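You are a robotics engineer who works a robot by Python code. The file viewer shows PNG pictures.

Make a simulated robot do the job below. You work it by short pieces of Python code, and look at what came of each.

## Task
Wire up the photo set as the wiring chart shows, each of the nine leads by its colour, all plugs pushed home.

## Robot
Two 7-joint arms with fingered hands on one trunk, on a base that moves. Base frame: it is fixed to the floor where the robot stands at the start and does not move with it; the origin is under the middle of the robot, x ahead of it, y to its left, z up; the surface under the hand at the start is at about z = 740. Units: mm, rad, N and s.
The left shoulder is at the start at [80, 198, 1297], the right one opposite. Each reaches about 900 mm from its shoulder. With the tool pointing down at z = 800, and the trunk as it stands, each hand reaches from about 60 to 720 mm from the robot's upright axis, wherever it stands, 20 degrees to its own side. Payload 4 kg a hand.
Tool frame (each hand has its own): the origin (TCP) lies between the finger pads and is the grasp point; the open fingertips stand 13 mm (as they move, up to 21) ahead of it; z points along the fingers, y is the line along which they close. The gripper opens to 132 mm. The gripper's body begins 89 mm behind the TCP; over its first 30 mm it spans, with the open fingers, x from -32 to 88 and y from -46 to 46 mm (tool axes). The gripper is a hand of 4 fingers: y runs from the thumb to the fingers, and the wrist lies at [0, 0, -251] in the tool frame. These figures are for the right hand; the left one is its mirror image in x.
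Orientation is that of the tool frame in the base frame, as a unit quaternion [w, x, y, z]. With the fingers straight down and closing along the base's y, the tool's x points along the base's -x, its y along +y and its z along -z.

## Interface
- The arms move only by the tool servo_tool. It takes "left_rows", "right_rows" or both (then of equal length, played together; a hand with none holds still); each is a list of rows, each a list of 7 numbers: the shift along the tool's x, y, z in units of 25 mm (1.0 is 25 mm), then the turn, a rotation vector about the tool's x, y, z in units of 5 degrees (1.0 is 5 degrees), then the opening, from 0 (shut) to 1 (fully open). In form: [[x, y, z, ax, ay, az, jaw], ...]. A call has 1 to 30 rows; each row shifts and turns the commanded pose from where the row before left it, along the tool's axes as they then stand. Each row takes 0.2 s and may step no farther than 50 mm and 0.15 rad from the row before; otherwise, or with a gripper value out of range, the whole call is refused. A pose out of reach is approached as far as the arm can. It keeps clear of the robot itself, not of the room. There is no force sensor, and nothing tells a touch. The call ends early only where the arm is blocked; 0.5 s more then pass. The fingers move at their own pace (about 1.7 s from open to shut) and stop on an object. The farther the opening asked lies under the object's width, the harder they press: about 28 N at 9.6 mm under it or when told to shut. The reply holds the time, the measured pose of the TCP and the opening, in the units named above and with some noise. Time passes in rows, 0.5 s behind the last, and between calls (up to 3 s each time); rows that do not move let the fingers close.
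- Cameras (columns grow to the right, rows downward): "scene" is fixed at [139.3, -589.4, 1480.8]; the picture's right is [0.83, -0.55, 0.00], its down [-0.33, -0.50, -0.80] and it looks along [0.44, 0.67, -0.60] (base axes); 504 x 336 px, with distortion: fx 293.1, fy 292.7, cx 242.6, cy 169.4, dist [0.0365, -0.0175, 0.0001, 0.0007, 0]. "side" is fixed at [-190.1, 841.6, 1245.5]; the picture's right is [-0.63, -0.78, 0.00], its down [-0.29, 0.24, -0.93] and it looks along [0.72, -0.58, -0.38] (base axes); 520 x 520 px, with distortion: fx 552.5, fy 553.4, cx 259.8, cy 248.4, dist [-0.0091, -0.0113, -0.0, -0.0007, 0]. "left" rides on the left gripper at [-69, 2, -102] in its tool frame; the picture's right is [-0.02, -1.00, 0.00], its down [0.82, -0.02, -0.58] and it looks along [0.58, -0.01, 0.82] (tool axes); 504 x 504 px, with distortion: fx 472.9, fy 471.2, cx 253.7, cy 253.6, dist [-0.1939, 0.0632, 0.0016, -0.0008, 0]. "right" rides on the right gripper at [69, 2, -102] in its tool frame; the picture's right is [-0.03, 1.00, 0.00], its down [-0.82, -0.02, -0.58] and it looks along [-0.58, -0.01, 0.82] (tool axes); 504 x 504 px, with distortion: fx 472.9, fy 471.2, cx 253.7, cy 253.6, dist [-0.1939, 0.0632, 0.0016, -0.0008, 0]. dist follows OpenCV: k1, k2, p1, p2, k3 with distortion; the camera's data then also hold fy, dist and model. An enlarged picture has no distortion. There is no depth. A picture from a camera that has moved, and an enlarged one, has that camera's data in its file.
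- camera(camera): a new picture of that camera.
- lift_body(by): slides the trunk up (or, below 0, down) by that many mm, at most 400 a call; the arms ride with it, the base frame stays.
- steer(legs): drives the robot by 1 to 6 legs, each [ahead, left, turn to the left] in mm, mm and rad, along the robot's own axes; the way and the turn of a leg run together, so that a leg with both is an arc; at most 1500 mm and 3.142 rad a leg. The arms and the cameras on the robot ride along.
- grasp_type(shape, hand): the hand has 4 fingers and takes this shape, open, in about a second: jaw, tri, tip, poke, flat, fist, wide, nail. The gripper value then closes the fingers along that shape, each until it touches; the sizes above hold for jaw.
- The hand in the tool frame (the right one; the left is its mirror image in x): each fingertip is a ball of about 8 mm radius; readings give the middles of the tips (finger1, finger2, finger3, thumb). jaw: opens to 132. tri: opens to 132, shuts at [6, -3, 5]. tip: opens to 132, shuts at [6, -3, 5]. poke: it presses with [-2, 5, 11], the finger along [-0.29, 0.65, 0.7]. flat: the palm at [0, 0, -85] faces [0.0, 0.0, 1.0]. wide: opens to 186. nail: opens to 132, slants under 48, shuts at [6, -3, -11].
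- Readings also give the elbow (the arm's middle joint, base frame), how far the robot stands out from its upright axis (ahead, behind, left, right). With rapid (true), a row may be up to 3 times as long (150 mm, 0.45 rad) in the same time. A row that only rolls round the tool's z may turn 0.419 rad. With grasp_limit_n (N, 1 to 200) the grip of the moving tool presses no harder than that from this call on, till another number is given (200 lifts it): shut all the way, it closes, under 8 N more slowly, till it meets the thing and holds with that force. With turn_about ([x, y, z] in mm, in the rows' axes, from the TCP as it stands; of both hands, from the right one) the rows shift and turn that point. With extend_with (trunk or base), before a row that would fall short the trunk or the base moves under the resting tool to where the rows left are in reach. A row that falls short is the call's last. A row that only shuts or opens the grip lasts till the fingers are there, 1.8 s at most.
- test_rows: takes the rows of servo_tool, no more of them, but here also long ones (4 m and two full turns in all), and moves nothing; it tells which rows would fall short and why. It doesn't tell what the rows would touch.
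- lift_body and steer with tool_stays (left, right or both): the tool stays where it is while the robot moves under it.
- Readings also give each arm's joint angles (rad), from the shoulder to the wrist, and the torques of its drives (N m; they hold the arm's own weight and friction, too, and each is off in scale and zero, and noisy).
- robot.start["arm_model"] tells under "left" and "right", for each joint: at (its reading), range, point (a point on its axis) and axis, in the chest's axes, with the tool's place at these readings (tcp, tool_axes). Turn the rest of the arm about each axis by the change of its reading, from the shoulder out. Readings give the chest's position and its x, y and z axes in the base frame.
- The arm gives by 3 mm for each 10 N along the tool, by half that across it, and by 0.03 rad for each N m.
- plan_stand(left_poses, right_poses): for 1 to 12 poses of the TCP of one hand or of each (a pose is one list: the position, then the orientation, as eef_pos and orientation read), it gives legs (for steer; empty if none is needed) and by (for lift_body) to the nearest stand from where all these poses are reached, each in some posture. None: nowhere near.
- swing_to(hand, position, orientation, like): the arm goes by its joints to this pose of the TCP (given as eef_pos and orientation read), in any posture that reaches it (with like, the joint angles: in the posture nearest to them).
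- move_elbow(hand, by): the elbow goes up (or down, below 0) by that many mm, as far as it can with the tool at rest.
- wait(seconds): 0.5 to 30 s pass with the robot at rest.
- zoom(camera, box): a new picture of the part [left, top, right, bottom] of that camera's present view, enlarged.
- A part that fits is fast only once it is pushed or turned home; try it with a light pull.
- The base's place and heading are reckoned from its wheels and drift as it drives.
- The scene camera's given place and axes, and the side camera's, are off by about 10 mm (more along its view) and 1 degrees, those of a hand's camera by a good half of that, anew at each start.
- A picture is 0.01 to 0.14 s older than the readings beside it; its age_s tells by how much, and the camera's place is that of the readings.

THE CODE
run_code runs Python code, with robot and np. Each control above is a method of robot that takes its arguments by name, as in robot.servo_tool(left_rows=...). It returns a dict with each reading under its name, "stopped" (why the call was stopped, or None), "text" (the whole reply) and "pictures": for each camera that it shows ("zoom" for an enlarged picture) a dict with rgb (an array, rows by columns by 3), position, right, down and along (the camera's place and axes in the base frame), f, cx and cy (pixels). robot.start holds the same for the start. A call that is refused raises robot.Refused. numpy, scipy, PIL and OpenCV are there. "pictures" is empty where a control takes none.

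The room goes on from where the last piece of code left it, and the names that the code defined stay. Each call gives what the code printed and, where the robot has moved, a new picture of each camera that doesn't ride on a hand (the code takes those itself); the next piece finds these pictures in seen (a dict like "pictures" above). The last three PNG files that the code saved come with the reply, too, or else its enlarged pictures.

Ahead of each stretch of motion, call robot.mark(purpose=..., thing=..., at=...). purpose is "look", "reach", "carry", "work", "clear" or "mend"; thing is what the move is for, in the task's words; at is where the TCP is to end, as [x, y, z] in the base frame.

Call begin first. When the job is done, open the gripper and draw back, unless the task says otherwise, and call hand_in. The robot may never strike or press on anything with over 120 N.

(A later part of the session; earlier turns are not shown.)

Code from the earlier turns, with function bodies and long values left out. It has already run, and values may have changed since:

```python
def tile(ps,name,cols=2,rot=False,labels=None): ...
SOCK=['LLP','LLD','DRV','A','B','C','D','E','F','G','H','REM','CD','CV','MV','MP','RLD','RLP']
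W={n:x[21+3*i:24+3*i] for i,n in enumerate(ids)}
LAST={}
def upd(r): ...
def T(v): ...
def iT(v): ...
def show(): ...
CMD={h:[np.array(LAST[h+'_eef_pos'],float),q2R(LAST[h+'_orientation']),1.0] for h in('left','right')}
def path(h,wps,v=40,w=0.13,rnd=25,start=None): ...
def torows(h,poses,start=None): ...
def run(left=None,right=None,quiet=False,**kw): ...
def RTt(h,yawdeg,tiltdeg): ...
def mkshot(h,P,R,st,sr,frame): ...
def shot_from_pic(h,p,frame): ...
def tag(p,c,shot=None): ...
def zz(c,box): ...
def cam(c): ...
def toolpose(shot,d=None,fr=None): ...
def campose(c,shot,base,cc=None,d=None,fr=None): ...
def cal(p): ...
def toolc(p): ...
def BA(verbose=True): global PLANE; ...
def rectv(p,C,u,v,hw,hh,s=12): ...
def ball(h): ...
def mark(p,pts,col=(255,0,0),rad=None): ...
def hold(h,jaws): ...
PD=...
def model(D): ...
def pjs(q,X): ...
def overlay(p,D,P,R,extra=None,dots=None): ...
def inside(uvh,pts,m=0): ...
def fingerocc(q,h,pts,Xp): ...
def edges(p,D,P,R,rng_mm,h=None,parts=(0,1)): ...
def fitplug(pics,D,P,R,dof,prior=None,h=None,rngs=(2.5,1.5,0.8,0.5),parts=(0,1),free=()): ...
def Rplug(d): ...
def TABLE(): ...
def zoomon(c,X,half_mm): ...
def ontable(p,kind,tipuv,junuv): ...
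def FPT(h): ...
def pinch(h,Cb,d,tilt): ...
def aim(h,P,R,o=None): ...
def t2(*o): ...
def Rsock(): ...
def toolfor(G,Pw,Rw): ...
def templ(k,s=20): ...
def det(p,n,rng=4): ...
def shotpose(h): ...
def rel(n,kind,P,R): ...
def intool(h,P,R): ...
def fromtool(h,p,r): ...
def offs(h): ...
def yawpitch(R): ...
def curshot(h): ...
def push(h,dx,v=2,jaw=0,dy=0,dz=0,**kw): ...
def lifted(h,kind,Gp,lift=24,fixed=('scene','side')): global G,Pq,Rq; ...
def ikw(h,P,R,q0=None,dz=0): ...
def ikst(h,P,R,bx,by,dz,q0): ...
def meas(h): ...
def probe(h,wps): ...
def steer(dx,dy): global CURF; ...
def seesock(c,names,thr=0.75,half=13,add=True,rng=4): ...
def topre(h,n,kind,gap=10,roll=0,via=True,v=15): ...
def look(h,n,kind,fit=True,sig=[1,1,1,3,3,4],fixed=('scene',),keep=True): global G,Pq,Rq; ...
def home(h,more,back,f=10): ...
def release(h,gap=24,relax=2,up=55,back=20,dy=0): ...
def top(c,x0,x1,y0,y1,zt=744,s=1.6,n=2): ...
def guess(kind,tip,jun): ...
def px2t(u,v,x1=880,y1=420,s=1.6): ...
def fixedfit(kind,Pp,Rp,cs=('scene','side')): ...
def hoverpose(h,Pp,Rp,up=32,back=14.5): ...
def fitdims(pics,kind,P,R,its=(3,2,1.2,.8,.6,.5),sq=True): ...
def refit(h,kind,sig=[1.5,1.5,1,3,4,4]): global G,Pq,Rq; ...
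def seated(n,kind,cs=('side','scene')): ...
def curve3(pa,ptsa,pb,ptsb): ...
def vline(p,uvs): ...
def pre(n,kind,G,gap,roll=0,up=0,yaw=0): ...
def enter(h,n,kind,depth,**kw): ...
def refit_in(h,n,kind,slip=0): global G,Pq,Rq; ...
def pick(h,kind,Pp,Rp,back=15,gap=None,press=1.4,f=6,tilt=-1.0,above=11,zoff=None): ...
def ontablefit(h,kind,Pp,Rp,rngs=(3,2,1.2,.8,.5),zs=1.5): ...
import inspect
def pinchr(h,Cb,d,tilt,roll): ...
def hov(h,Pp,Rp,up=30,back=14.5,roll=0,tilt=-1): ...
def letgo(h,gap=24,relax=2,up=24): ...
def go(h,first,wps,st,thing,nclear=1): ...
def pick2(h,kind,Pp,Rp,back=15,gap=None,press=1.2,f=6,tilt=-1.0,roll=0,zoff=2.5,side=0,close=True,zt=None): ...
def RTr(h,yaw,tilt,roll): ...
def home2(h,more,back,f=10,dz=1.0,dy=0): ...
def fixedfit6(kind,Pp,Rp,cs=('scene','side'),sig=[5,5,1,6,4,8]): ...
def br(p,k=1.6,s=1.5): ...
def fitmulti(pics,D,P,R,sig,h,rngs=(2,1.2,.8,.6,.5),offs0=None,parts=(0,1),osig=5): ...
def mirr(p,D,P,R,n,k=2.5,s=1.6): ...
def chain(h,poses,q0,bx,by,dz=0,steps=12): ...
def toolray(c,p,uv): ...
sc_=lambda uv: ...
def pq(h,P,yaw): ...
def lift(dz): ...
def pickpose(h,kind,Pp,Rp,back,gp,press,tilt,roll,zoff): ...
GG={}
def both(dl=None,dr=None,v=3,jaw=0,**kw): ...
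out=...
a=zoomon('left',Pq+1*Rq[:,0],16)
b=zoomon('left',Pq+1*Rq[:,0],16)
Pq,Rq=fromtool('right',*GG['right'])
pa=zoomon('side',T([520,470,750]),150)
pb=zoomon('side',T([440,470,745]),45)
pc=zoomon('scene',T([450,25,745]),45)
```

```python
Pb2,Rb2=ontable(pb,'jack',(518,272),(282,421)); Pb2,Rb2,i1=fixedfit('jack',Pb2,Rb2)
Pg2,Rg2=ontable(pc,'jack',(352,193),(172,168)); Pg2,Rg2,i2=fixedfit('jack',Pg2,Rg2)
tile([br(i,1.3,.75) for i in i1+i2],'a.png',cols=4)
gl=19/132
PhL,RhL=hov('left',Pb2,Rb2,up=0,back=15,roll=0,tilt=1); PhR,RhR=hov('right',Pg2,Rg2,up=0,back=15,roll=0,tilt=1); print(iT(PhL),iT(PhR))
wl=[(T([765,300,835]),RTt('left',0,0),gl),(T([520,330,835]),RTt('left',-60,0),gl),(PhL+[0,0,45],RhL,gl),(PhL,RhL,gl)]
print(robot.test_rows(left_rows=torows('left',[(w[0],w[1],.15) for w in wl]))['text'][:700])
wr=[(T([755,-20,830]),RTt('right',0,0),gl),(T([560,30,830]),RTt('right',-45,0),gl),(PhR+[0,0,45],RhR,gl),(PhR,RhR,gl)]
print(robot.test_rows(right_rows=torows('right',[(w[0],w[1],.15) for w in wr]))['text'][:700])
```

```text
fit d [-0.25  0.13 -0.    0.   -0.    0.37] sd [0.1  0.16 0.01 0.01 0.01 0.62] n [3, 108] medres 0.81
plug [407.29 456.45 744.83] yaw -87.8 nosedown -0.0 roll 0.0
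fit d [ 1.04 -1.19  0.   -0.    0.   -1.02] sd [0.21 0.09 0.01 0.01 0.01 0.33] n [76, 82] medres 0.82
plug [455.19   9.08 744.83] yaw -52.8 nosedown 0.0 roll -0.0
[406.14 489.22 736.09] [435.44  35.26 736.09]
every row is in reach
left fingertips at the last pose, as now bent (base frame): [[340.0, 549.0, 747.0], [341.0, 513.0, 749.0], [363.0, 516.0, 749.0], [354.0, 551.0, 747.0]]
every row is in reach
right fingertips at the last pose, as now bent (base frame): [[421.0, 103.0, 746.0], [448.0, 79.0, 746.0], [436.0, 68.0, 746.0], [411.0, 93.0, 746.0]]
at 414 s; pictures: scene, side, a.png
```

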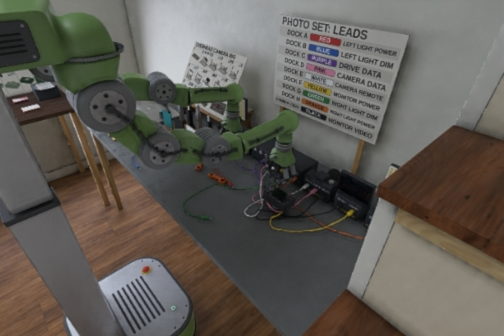

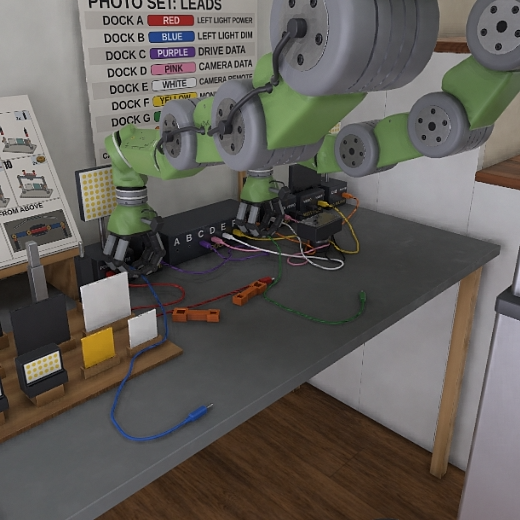

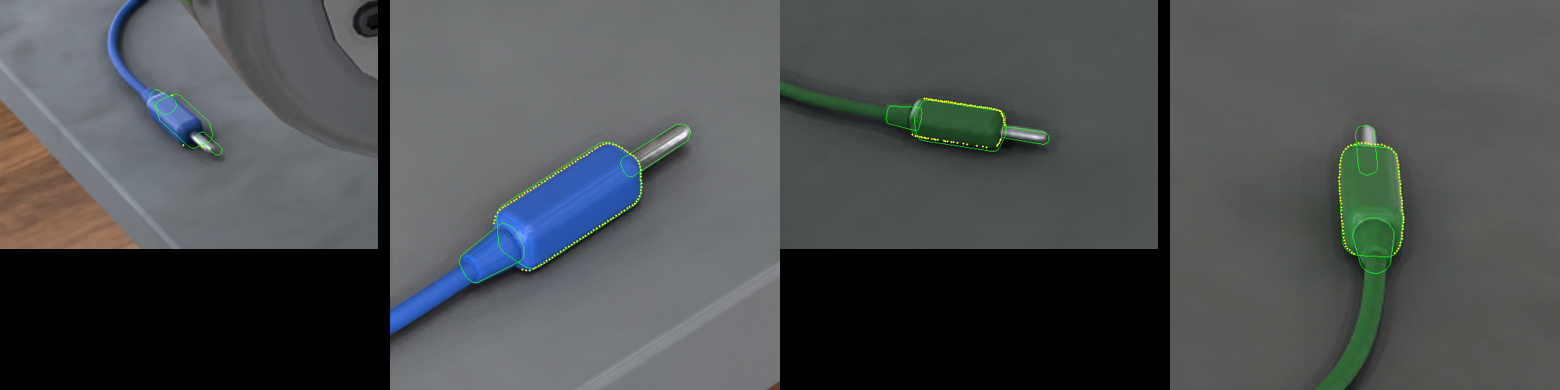

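```python
import inspect
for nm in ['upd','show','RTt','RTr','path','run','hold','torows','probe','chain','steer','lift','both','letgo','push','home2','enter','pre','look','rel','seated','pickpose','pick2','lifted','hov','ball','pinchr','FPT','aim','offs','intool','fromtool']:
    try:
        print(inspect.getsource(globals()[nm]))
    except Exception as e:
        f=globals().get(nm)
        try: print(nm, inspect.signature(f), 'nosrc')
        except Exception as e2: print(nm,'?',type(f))
print(PD)
print(SOCK)
```

```text
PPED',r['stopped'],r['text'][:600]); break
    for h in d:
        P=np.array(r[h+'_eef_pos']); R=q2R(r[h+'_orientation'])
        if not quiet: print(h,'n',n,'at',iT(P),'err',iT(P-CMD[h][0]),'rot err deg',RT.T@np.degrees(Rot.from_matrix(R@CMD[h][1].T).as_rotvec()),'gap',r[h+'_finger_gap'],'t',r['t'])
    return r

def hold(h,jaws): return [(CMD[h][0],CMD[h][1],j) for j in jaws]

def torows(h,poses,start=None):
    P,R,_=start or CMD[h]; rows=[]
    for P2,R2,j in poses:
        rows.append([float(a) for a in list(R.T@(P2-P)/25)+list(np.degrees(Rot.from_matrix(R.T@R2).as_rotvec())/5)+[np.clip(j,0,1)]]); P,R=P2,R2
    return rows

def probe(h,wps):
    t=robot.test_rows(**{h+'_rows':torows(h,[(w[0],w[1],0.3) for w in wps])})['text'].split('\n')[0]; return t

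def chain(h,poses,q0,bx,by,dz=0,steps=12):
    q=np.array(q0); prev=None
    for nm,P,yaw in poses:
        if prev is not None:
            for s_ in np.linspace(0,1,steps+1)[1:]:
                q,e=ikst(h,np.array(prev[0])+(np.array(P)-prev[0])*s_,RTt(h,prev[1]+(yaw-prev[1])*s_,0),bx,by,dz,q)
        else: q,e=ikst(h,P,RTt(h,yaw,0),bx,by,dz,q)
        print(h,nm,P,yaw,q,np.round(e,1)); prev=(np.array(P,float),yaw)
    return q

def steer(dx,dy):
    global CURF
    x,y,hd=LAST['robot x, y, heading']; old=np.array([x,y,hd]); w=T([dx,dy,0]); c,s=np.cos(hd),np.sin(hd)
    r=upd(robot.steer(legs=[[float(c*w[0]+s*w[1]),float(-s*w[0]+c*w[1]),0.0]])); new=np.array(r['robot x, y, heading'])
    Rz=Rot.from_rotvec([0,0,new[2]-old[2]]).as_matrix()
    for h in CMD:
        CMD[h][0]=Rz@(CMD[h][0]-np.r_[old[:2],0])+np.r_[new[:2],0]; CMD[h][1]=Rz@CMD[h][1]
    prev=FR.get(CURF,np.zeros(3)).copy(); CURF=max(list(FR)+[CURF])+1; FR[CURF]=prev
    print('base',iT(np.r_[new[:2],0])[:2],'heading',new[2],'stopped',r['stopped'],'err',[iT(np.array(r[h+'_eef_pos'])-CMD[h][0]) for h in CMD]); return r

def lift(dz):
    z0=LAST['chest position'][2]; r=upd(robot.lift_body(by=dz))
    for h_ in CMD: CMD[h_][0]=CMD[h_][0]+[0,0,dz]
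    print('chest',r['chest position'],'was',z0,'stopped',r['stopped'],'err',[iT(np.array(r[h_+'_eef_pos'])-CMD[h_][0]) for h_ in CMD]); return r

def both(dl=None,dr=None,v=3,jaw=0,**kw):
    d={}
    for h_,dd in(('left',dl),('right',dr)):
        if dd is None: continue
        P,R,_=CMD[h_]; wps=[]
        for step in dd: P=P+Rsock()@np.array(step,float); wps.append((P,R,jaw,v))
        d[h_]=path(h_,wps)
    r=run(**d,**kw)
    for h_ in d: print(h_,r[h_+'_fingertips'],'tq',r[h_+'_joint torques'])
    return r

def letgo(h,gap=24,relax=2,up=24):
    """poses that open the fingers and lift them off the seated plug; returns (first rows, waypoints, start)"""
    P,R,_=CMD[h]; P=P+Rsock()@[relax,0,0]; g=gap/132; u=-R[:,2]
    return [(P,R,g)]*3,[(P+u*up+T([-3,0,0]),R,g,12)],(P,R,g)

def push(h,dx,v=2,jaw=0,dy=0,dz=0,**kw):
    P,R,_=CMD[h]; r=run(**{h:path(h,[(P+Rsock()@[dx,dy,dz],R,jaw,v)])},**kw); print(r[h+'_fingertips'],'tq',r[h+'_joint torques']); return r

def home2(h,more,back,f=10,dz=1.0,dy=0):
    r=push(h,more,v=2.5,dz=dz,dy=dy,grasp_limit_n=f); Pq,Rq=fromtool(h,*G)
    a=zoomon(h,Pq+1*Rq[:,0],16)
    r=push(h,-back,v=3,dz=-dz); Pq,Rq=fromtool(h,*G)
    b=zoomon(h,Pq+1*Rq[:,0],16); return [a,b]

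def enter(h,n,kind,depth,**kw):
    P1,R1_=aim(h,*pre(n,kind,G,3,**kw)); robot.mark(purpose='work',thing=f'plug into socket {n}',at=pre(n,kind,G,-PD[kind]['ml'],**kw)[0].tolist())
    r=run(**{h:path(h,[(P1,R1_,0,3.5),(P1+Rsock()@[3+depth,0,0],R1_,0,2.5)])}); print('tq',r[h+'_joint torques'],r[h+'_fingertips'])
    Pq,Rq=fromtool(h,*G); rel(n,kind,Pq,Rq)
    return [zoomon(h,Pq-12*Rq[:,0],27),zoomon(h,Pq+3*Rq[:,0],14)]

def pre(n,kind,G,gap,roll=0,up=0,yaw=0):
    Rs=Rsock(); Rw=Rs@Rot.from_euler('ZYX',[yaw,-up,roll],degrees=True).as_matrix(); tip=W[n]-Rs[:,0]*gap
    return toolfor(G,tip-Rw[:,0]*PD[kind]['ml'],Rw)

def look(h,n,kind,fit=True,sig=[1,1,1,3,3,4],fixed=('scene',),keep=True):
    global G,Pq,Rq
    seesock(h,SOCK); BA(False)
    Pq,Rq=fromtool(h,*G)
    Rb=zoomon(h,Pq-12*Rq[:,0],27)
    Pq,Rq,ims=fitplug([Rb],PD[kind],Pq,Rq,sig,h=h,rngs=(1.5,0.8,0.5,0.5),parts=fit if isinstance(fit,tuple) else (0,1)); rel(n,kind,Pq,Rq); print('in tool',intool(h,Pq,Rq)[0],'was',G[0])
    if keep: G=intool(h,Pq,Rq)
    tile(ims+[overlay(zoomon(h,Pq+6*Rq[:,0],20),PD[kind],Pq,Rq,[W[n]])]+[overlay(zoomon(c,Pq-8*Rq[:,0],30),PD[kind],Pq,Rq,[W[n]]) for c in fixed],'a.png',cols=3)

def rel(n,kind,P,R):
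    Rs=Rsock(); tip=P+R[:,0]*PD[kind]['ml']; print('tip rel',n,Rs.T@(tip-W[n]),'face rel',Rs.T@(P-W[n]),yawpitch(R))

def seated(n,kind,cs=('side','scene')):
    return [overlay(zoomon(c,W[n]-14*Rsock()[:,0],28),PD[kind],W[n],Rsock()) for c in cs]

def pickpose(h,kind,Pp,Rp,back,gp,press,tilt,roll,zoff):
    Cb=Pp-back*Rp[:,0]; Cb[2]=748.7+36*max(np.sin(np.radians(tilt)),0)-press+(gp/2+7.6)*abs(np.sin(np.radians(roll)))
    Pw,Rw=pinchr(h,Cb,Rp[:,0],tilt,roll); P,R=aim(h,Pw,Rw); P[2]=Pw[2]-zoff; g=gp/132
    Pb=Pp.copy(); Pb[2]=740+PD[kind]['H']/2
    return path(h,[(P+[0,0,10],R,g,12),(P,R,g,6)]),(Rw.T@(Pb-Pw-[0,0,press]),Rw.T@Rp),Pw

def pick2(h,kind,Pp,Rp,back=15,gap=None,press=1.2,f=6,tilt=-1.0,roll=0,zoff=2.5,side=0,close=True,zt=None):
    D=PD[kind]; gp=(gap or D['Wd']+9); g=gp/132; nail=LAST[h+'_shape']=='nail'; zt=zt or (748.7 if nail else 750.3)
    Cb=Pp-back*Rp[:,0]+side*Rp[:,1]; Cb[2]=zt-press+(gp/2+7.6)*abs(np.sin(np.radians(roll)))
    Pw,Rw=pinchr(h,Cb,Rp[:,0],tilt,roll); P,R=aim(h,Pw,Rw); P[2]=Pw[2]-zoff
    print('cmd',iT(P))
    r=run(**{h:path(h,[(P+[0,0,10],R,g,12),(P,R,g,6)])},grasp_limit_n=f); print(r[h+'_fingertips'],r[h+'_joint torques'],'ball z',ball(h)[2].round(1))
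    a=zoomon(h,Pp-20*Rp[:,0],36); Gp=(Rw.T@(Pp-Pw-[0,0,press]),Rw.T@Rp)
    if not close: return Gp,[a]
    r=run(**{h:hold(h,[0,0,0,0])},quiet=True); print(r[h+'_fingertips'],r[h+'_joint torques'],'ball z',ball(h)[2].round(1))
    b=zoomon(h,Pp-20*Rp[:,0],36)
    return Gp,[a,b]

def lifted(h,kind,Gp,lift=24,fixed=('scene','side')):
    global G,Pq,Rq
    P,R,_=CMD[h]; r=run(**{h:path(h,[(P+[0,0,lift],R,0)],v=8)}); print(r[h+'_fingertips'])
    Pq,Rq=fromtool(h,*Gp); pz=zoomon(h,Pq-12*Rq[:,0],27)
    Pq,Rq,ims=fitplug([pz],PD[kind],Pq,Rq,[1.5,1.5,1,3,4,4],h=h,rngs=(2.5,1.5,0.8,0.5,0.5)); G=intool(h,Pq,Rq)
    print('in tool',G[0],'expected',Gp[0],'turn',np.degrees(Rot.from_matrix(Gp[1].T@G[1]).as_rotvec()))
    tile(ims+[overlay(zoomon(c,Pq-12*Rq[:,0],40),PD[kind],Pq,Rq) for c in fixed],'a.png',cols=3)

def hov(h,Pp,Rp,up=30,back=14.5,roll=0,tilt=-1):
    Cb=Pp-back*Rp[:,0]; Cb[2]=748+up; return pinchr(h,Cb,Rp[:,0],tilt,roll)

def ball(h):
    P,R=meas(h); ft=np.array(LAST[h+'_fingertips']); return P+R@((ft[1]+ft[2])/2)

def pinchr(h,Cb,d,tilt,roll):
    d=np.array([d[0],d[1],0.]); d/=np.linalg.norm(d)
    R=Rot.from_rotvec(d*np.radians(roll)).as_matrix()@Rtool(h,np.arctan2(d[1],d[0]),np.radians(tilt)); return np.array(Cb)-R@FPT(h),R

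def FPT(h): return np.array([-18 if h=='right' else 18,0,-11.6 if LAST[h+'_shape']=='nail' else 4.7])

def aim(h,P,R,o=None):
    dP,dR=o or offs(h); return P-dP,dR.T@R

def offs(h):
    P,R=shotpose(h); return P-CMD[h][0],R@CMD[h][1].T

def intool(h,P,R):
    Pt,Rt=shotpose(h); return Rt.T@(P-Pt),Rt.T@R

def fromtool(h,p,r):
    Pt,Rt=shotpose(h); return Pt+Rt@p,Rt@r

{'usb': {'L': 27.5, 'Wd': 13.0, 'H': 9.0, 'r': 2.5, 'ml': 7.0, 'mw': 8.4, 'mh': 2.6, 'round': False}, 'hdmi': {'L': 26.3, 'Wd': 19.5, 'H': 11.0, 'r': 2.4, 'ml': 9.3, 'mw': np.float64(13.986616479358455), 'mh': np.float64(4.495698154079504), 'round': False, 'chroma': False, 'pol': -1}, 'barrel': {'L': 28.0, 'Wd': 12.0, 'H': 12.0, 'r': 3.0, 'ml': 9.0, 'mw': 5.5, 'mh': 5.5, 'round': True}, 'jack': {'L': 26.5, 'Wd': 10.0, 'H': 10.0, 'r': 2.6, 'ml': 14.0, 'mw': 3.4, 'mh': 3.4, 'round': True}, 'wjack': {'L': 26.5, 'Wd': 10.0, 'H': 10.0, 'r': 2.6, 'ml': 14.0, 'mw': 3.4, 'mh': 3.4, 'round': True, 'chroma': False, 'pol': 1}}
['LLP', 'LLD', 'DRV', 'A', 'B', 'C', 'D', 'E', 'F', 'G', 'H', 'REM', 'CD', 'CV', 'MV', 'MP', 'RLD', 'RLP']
at 414 s; pictures: none, as the robot has not moved
```

```python
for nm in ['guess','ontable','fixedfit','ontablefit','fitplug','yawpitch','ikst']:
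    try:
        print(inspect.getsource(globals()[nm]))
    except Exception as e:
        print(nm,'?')
show(LAST)
print({k:v for k,v in LAST.items() if k not in('text','pictures')})
for n in SOCK: print(n,iT(W[n]).round(1))
```

```text
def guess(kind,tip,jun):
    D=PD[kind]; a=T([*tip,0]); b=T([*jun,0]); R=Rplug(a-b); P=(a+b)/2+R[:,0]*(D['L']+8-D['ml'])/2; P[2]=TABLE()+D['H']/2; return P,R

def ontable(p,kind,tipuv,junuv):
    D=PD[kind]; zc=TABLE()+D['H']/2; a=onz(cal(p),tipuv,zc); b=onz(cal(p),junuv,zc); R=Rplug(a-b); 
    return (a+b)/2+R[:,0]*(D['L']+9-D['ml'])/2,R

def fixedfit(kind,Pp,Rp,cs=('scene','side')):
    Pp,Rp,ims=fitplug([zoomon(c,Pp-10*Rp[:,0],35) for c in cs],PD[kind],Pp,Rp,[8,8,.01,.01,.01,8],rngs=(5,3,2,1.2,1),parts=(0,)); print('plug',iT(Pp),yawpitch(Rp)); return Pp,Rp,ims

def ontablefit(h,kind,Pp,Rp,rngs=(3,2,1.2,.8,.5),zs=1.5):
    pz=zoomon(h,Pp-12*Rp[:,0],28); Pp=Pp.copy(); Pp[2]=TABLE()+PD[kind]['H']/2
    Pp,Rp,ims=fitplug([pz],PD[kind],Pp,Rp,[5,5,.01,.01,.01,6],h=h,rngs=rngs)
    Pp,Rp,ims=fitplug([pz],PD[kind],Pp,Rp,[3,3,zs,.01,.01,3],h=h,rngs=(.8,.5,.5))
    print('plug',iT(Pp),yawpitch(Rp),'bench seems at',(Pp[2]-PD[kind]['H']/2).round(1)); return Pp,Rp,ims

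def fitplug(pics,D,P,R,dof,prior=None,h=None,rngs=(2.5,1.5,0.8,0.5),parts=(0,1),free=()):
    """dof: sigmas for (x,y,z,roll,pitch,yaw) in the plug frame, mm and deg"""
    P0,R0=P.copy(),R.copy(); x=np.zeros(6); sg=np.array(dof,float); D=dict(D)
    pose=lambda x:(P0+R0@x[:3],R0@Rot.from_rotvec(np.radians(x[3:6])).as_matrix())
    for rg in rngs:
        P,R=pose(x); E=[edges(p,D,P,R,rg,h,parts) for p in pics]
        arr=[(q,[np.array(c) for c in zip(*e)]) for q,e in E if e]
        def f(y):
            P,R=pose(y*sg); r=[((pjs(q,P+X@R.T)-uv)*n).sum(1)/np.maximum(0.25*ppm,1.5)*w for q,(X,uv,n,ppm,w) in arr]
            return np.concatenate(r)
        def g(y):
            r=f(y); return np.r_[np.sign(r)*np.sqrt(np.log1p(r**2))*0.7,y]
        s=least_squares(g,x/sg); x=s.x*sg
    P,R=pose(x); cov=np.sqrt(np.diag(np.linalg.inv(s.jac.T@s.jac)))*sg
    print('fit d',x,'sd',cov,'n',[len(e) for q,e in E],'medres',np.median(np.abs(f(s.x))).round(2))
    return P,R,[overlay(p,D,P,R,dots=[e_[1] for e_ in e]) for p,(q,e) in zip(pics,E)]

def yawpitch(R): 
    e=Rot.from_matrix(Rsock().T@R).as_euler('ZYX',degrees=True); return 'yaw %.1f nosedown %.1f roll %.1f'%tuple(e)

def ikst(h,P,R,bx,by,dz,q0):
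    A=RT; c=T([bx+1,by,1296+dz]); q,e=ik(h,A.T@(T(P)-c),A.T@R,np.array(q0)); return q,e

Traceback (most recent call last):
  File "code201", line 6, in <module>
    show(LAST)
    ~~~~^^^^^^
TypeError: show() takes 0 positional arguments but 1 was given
at 414 s; pictures: none, as the robot has not moved
```

```python
show()
print({k:v for k,v in LAST.items()})
for n in SOCK: print(n,iT(W[n]).round(1))
for h in CMD: print(h,iT(CMD[h][0]),CMD[h][2], GG[h][0])
G=GG['right']
Pq,Rq=fromtool('right',*G); rel('G','jack',Pq,Rq)
tile([cam('scene'),cam('side'),cam('right'),zoomon('right',Pq-10*Rq[:,0],32),zoomon('scene',Pq-10*Rq[:,0],50),zoomon('side',Pq-10*Rq[:,0],50)],'a.png',cols=3)
top('scene',370,860,-450,500,s=1.6).save('b.png')
```

```text
left [796.62 311.58 770.7 ] x [ 1.    0.01 -0.04] z [-0.04  0.07 -1.  ] gap 0.0 q [-0.22  0.92  0.22  0.29  0.5  -1.79 -0.79]
right [771.63 -22.98 770.9 ] x [-1.    0.02  0.02] z [-0.02 -0.   -1.  ] gap 0.3 q [0.09 0.56 0.4  0.69 2.44 2.06 0.81]
t 414.1 stopped None base [114.6, 235.0, 0.114] chest [120.7, 235.8, 1242.4]
{'stopped': None, 't': 414.1, 'left_eef_pos': [758.3, 395.8, 770.7], 'left_orientation': [-0.032, 0.998, 0.056, -0.023], 'left_finger_gap': 0.0, 'left_shape': 'nail', 'left_fingertips': [[-18.0, 5.3, -9.7], [17.8, 10.9, -10.4], [18.0, -11.0, -11.5], [-18.3, -7.3, -10.2]], 'left_joint angles': [-0.218, 0.915, 0.222, 0.295, 0.501, -1.791, -0.791], 'left_joint torques': [0.17, 16.39, 16.85, 6.33, 0.16, -1.18, 0.21], 'left_elbow': [470.0, 411.4, 1102.5], 'right_eef_pos': [769.6, 60.5, 770.9], 'right_orientation': [-0.011, -0.045, 0.999, -0.001], 'right_finger_gap': 0.3, 'right_shape': 'nail', 'right_fingertips': [[17.4, 5.3, -9.2], [-18.3, 9.1, -10.8], [-17.9, -7.2, -9.2], [17.9, -8.0, -10.5]], 'right_joint angles': [0.093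, 0.562, 0.403, 0.691, 2.443, 2.061, 0.81], 'right_joint torques': [-0.26, 22.33, 15.32, 8.86, 0.05, -1.46, -0.05], 'right_elbow': [465.6, 53.5, 1032.2], 'trunk travel left (down, up)': [-653.0, 187.0], 'robot x, y, heading': [114.6, 235.0, 0.114], 'stands out': [729.0, 275.0, 278.0, 312.0], 'chest position': [120.7, 235.8, 1242.4], 'chest axes': [[0.9934, 0.1147, -0.0035], [-0.1147, 0.9934, 0.0006], [0.0035, -0.0002, 1.0]], "right joints allow a turn about the tool's z of": [2.094, -3.84], "left joints allow a turn about the tool's z of": [2.269, -3.84]}
LLP [831.6 350.4 776.7]
LLD [831.5 308.5 776.8]
DRV [831.2 242.5 776.7]
A [830.9 178.2 776.7]
B [830.9 144.2 776.6]
C [830.6 110.2 776.6]
D [830.6  76.2 776.6]
E [830.4  42.  776.6]
F [830.2   8.  776.6]
G [830.  -26.  776.7]
H [830.  -60.1 776.7]
REM [ 829.7 -120.2  776.7]
CD [ 829.6 -158.2  776.7]
CV [ 829.5 -196.2  776.7]
MV [ 829.3 -263.5  776.7]
MP [ 829.  -311.4  776.8]
RLD [ 828.7 -380.7  776.8]
RLP [ 828.6 -422.7  776.8]
left [794.39 307.77 769.05] 0 [32.62 -0.74 -8.61]
right [773.35 -29.27 770.38] 0 [-52.1    0.98  -6.92]
tip rel G [10.13  0.74  0.03] face rel [-3.87  0.62 -0.06] yaw 0.5 nosedown -0.4 roll 0.0
at 414 s; pictures: a.png, b.png
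```

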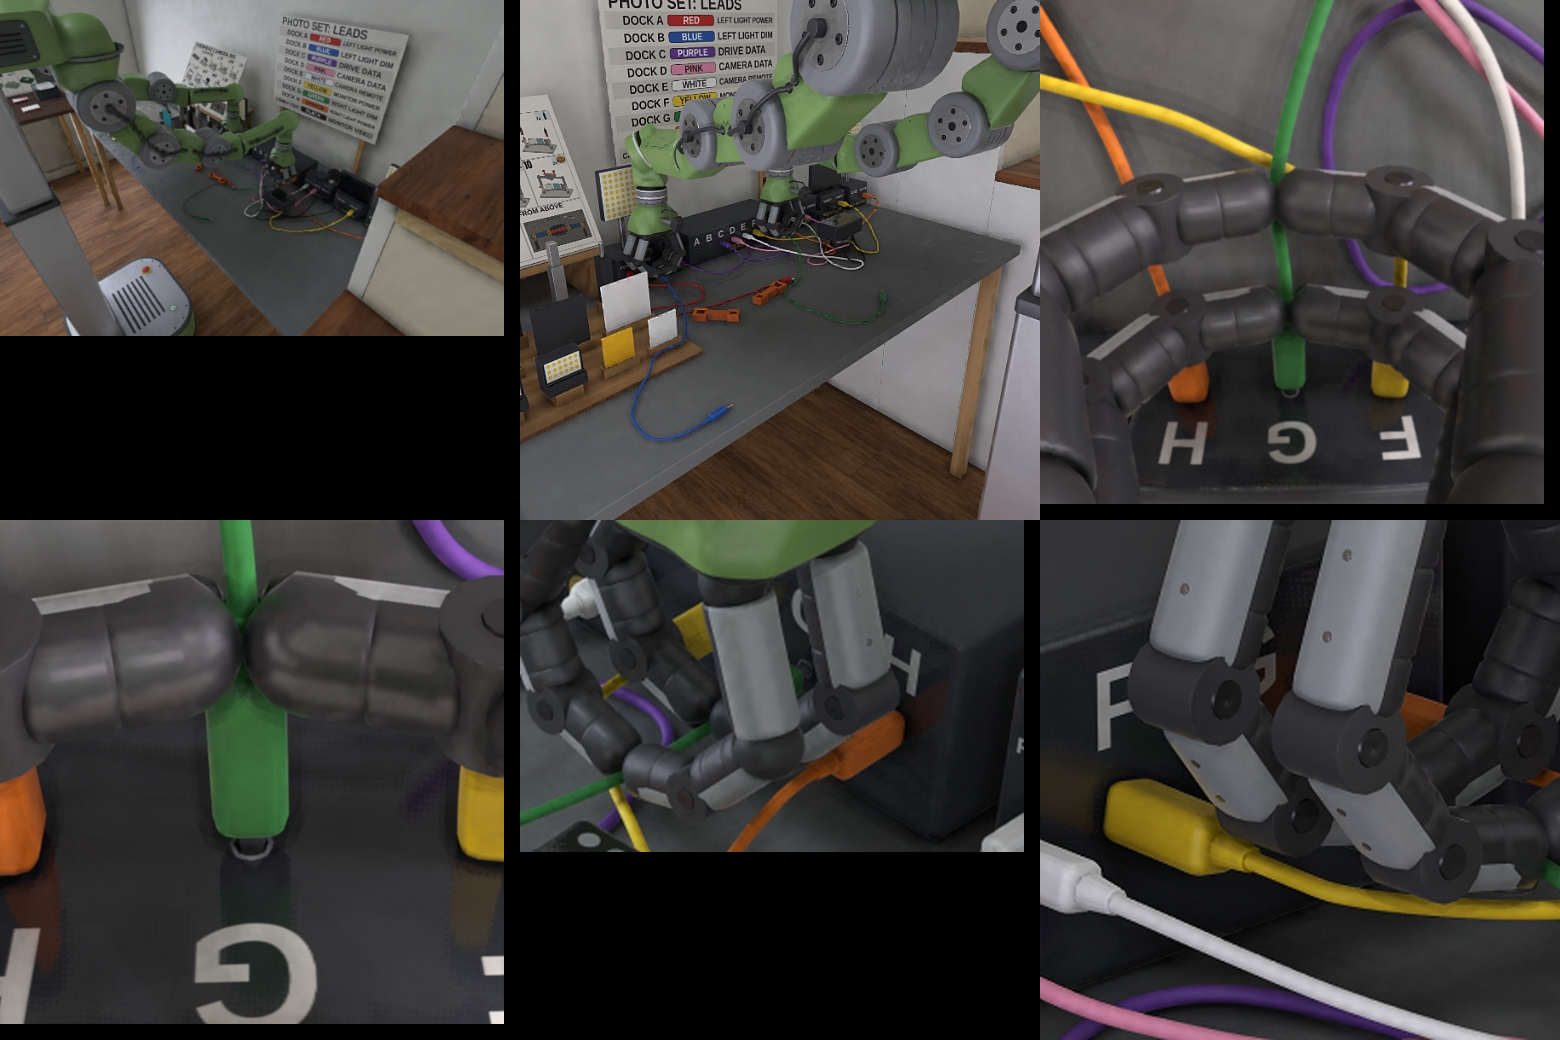

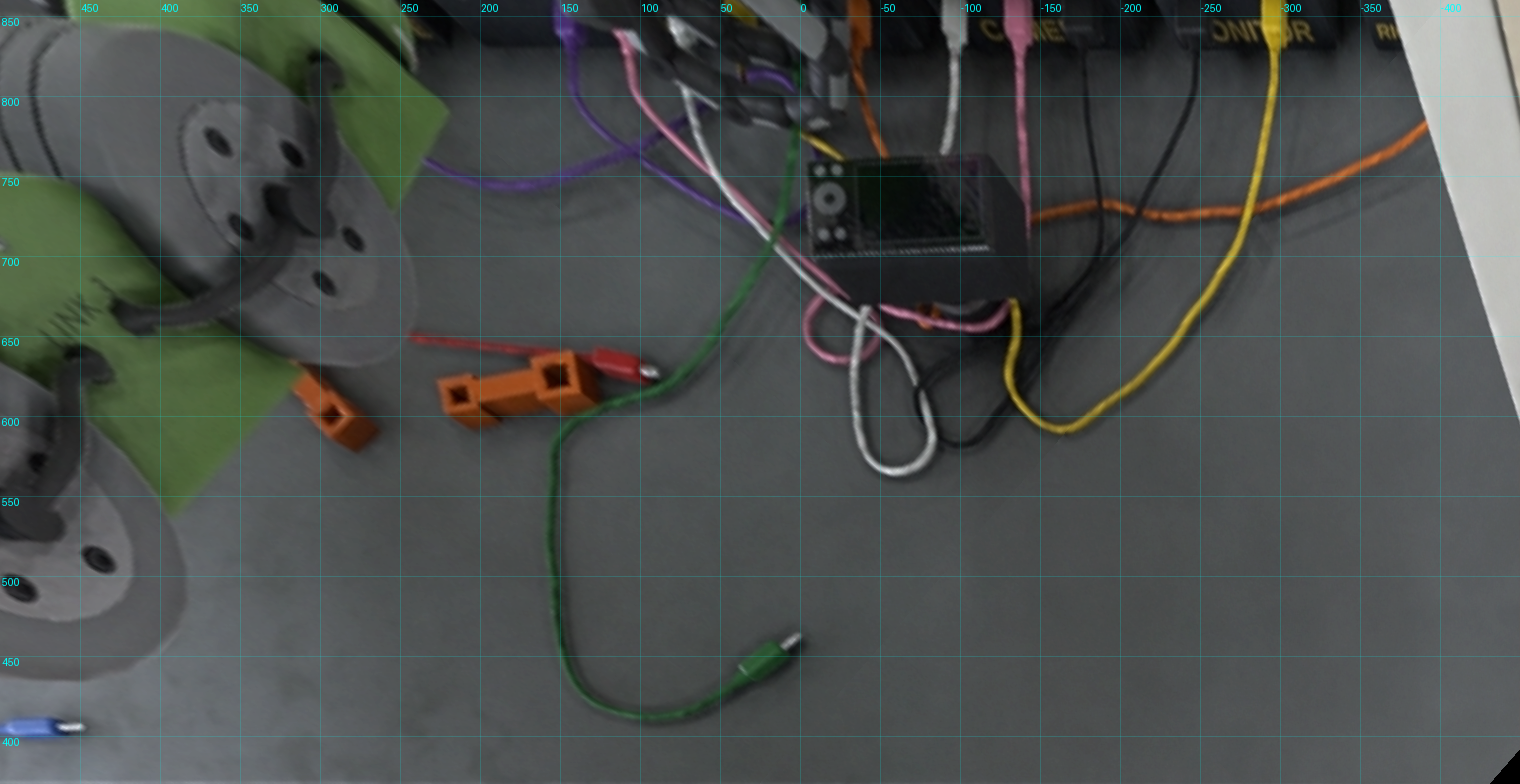

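```python
PG_=W['G']-5.2*Rsock()[:,0]
f1,w1,s1=letgo('left',gap=20,relax=2,up=24)
L=f1+path('left',w1+[(T([765,300,835]),RTt('left',-5,0),20/132,25)],start=s1)
P,R,_=CMD['right']; P=P+Rsock()@[-2.7,0,0]; g=9/132
Cb=PG_-17*Rsock()[:,0]; Cb[2]=776.7+2
RRg=pinchr('right',Cb,Rsock()[:,0],1,0)[1]
Rr=[(P,R,g)]*3+path('right',[(P+T([-2,0,16]),R,g,8),(T([778,-29,822]),RRg,g,20)],start=(P,R,g))
robot.mark(purpose='clear',thing='blue plug in left light DIM and green plug in dock G',at=T([765,300,835]).tolist())
r=run(left=L,right=Rr)
robot.mark(purpose='mend',thing='green plug in dock G: slimmer grip to push it home',at=T([778,-29,822]).tolist())
r=upd(robot.grasp_type(shape='jaw',hand='right')); CMD['right'][2]=1.0; print(r['right_fingertips'],r['right_shape'])
tile([cam('right'),zoomon('right',PG_-10*Rsock()[:,0],30),zoomon('side',PG_-10*Rsock()[:,0],40),zoomon('scene',PG_-10*Rsock()[:,0],40)]+seated('LLD','jack',('side',))+[zoomon('left',W['LLD']+T([-10,20,0]),45)],'a.png',cols=3)
```

```text
left n 9 at [762.63 303.4  837.5 ] err [-2.37  3.4   2.5 ] rot err deg [ 0.08 -0.35  0.17] gap 21.1 t 416.3
right n 9 at [778.28 -22.9  823.1 ] err [0.28 6.1  1.1 ] rot err deg [-0.38  0.22 -0.02] gap 9.0 t 416.3
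[[17.7, 70.1, 6.3], [-18.5, 70.2, 6.2], [-17.7, -69.5, 5.8], [18.9, -72.7, 6.0]] jaw
at 417 s; pictures: scene, side, a.png
```

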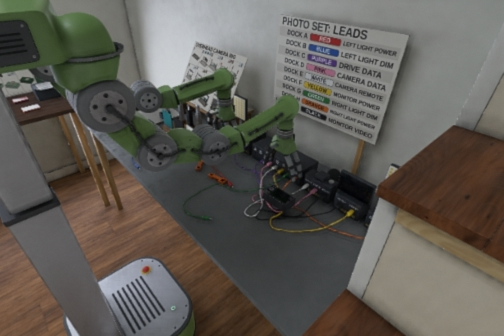

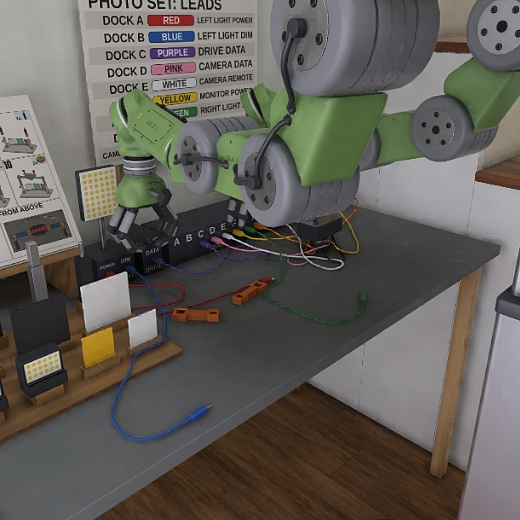

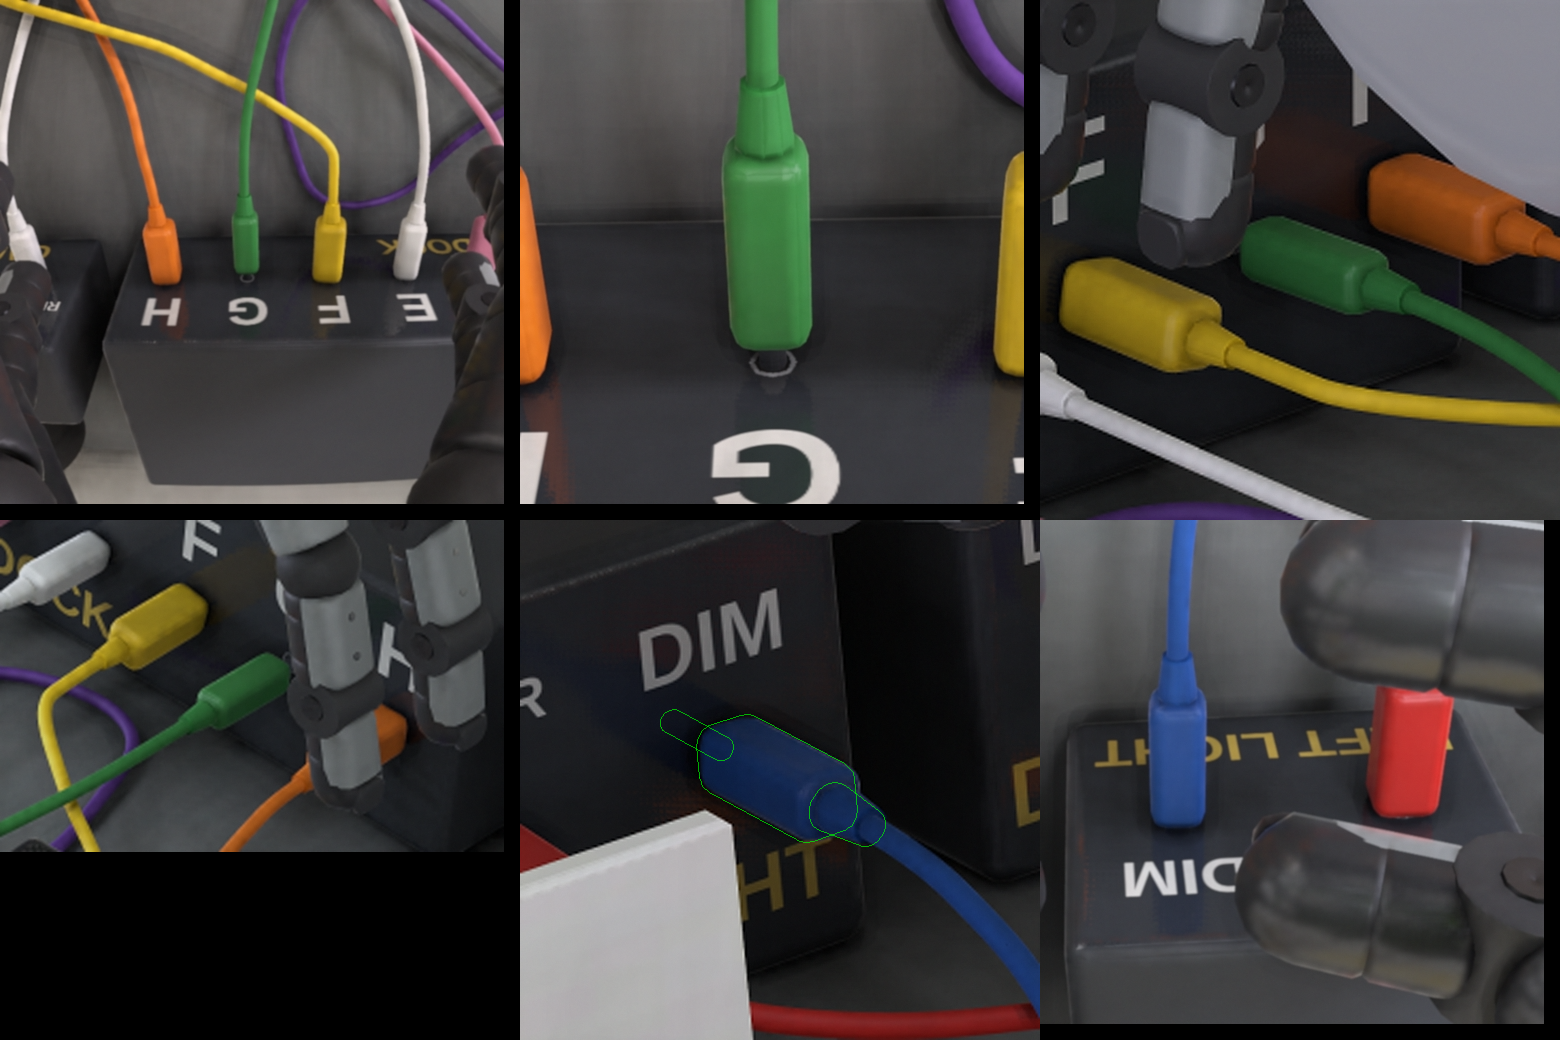

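```python
seesock('right',SOCK); BA(False)
pz=zoomon('right',PG_-12*Rsock()[:,0],27)
Pg_,Rg_,ims=fitplug([pz,zoomon('side',PG_-12*Rsock()[:,0],30),zoomon('scene',PG_-12*Rsock()[:,0],30)],PD['jack'],PG_,Rsock(),[3,.5,.5,3,2,2],h='right',parts=(0,)); rel('G','jack',Pg_,Rg_)
print(offs('right')[0])
Ph,Rh=hov('left',Pb2,Rb2,up=32,back=15,roll=0,tilt=1); print(iT(Ph),iT(Pb2),yawpitch(Rb2))
wl=[(T([520,335,835]),RTt('left',-45,0),0.14),(Ph+[0,0,20],Rh,0.14),(Ph,Rh,0.14)]
print(probe('left',wl))
tile(ims+[overlay(zoomon(c,Pb2-20*Rb2[:,0],50),PD['jack'],Pb2,Rb2) for c in('side','scene')],'a.png',cols=3)
```

```text
right sockets score(dy,dz): D:- E:- F:- G:- H:- REM:-
fit d [ 0.4  -0.3   0.01  1.6  -0.19  0.25] sd [0.14 0.08 0.11 1.05 0.4  0.32] n [78, 82, 66] medres 0.56
tip rel G [ 9.2  -0.24  0.06] face rel [-4.8  -0.3   0.01] yaw 0.3 nosedown -0.2 roll 1.6
[2.46 4.29 1.6 ]
[406.14 489.22 768.09] [407.29 456.45 744.83] yaw -87.8 nosedown -0.0 roll 0.0
every row is in reach
at 417 s; pictures: scene, side, a.png
```

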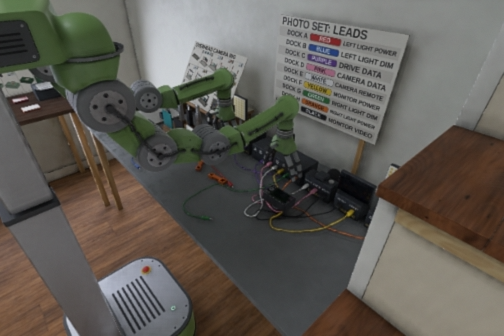

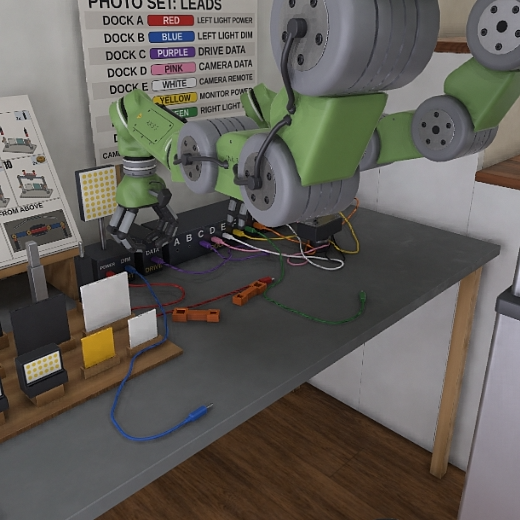

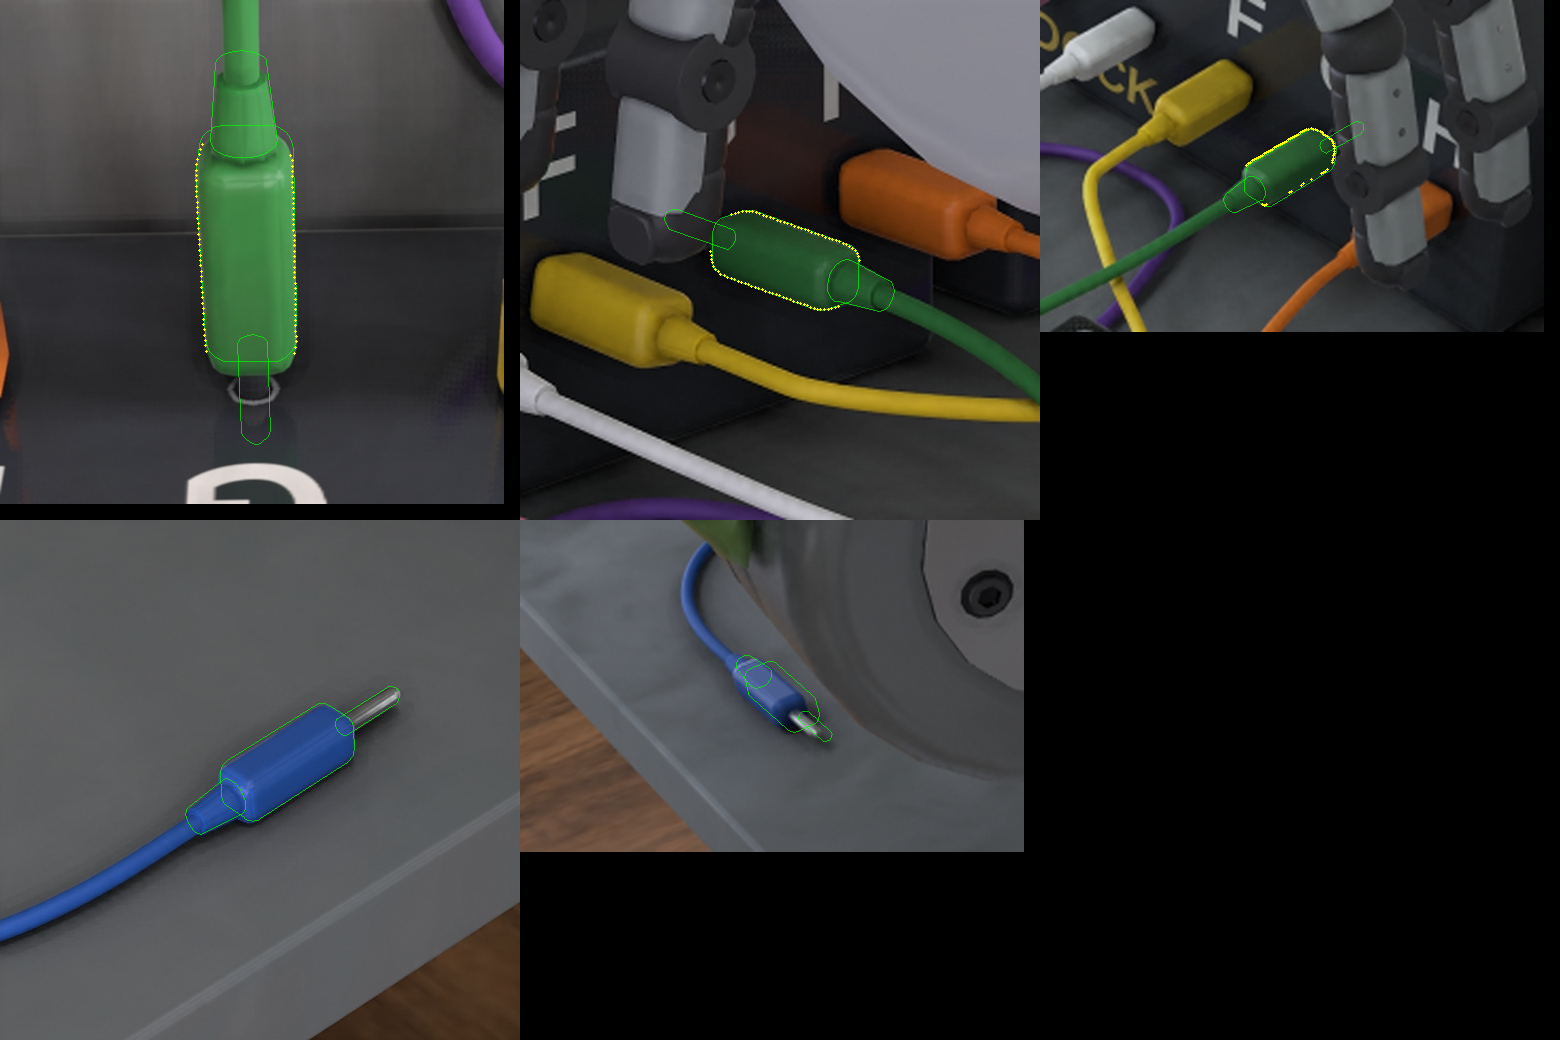

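```python
Cb=Pg_-17*Rsock()[:,0]; Cb[2]=776.7+1.5
Pw,Rw=pinchr('right',Cb,Rsock()[:,0],1,0); Pr,Rr_=aim('right',Pw,Rw); print(iT(Pw),iT(Pr))
g=16/132; P0,R0,_=CMD['right']
Rr=hold('right',[g]*7)+path('right',[(Pr+T([-2,0,17]),Rr_,g,10)],start=(P0,R0,g))
L=path('left',[(T([520,335,835]),RTt('left',-45,0),18/132),(Ph+[0,0,25],Rh,18/132),(Ph,Rh,18/132,14)])
robot.mark(purpose='reach',thing='green plug in dock G; free blue plug',at=(Pr+[0,0,17]).tolist())
r=run(left=L,right=Rr); print(r['right_fingertips'],r['left_fingertips'])
print('ball',iT(ball('right')),'want',iT(Cb))
Pb2n,Rb2n,ims=ontablefit('left','jack',Pb2,Rb2,rngs=(5,3,2,1.2,.8,.5))
tile([overlay(zoomon('right',Pg_-12*Rsock()[:,0],35),PD['jack'],Pg_,Rg_),zoomon('side',Pg_-10*Rsock()[:,0]+[0,0,10],45),zoomon('scene',Pg_-10*Rsock()[:,0]+[0,0,10],45),cam('left')]+ims,'a.png',cols=3)
```

```text
[790.15 -26.13 782.59] [787.25 -30.14 780.99]
left n 16 at [441.67 441.48 807.4 ] err [ 35.53 -47.75  39.31] rot err deg [ 0.34  0.18 13.81] gap 19.8 t 420.9
right n 16 at [785.64 -25.51 799.3 ] err [0.39 4.62 1.31] rot err deg [-0.32  0.18  0.16] gap 16.5 t 420.9
[[17.7, 16.0, 5.2], [-17.6, 14.8, 4.8], [-18.8, -15.5, 5.0], [19.1, -15.6, 5.1]] [[-17.8, 18.2, -11.0], [19.0, 16.6, -10.2], [17.2, -16.8, -11.1], [-18.4, -17.2, -10.8]]
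ball [806.21 -28.32 794.73] want [808.23 -26.2  778.2 ]
fit d [ 0.23 -1.29  0.    0.    0.    0.28] sd [0.07 0.03 0.01 0.01 0.01 0.15] n [189] medres 0.21
fit d [-0.03  0.    0.11 -0.    0.   -0.03] sd [0.24 0.08 0.79 0.01 0.01 0.15] n [193] medres 0.27
plug [406.01 456.2  744.94] yaw -87.5 nosedown 0.0 roll 0.0 bench seems at 739.9
at 421 s; pictures: scene, side, a.png
```

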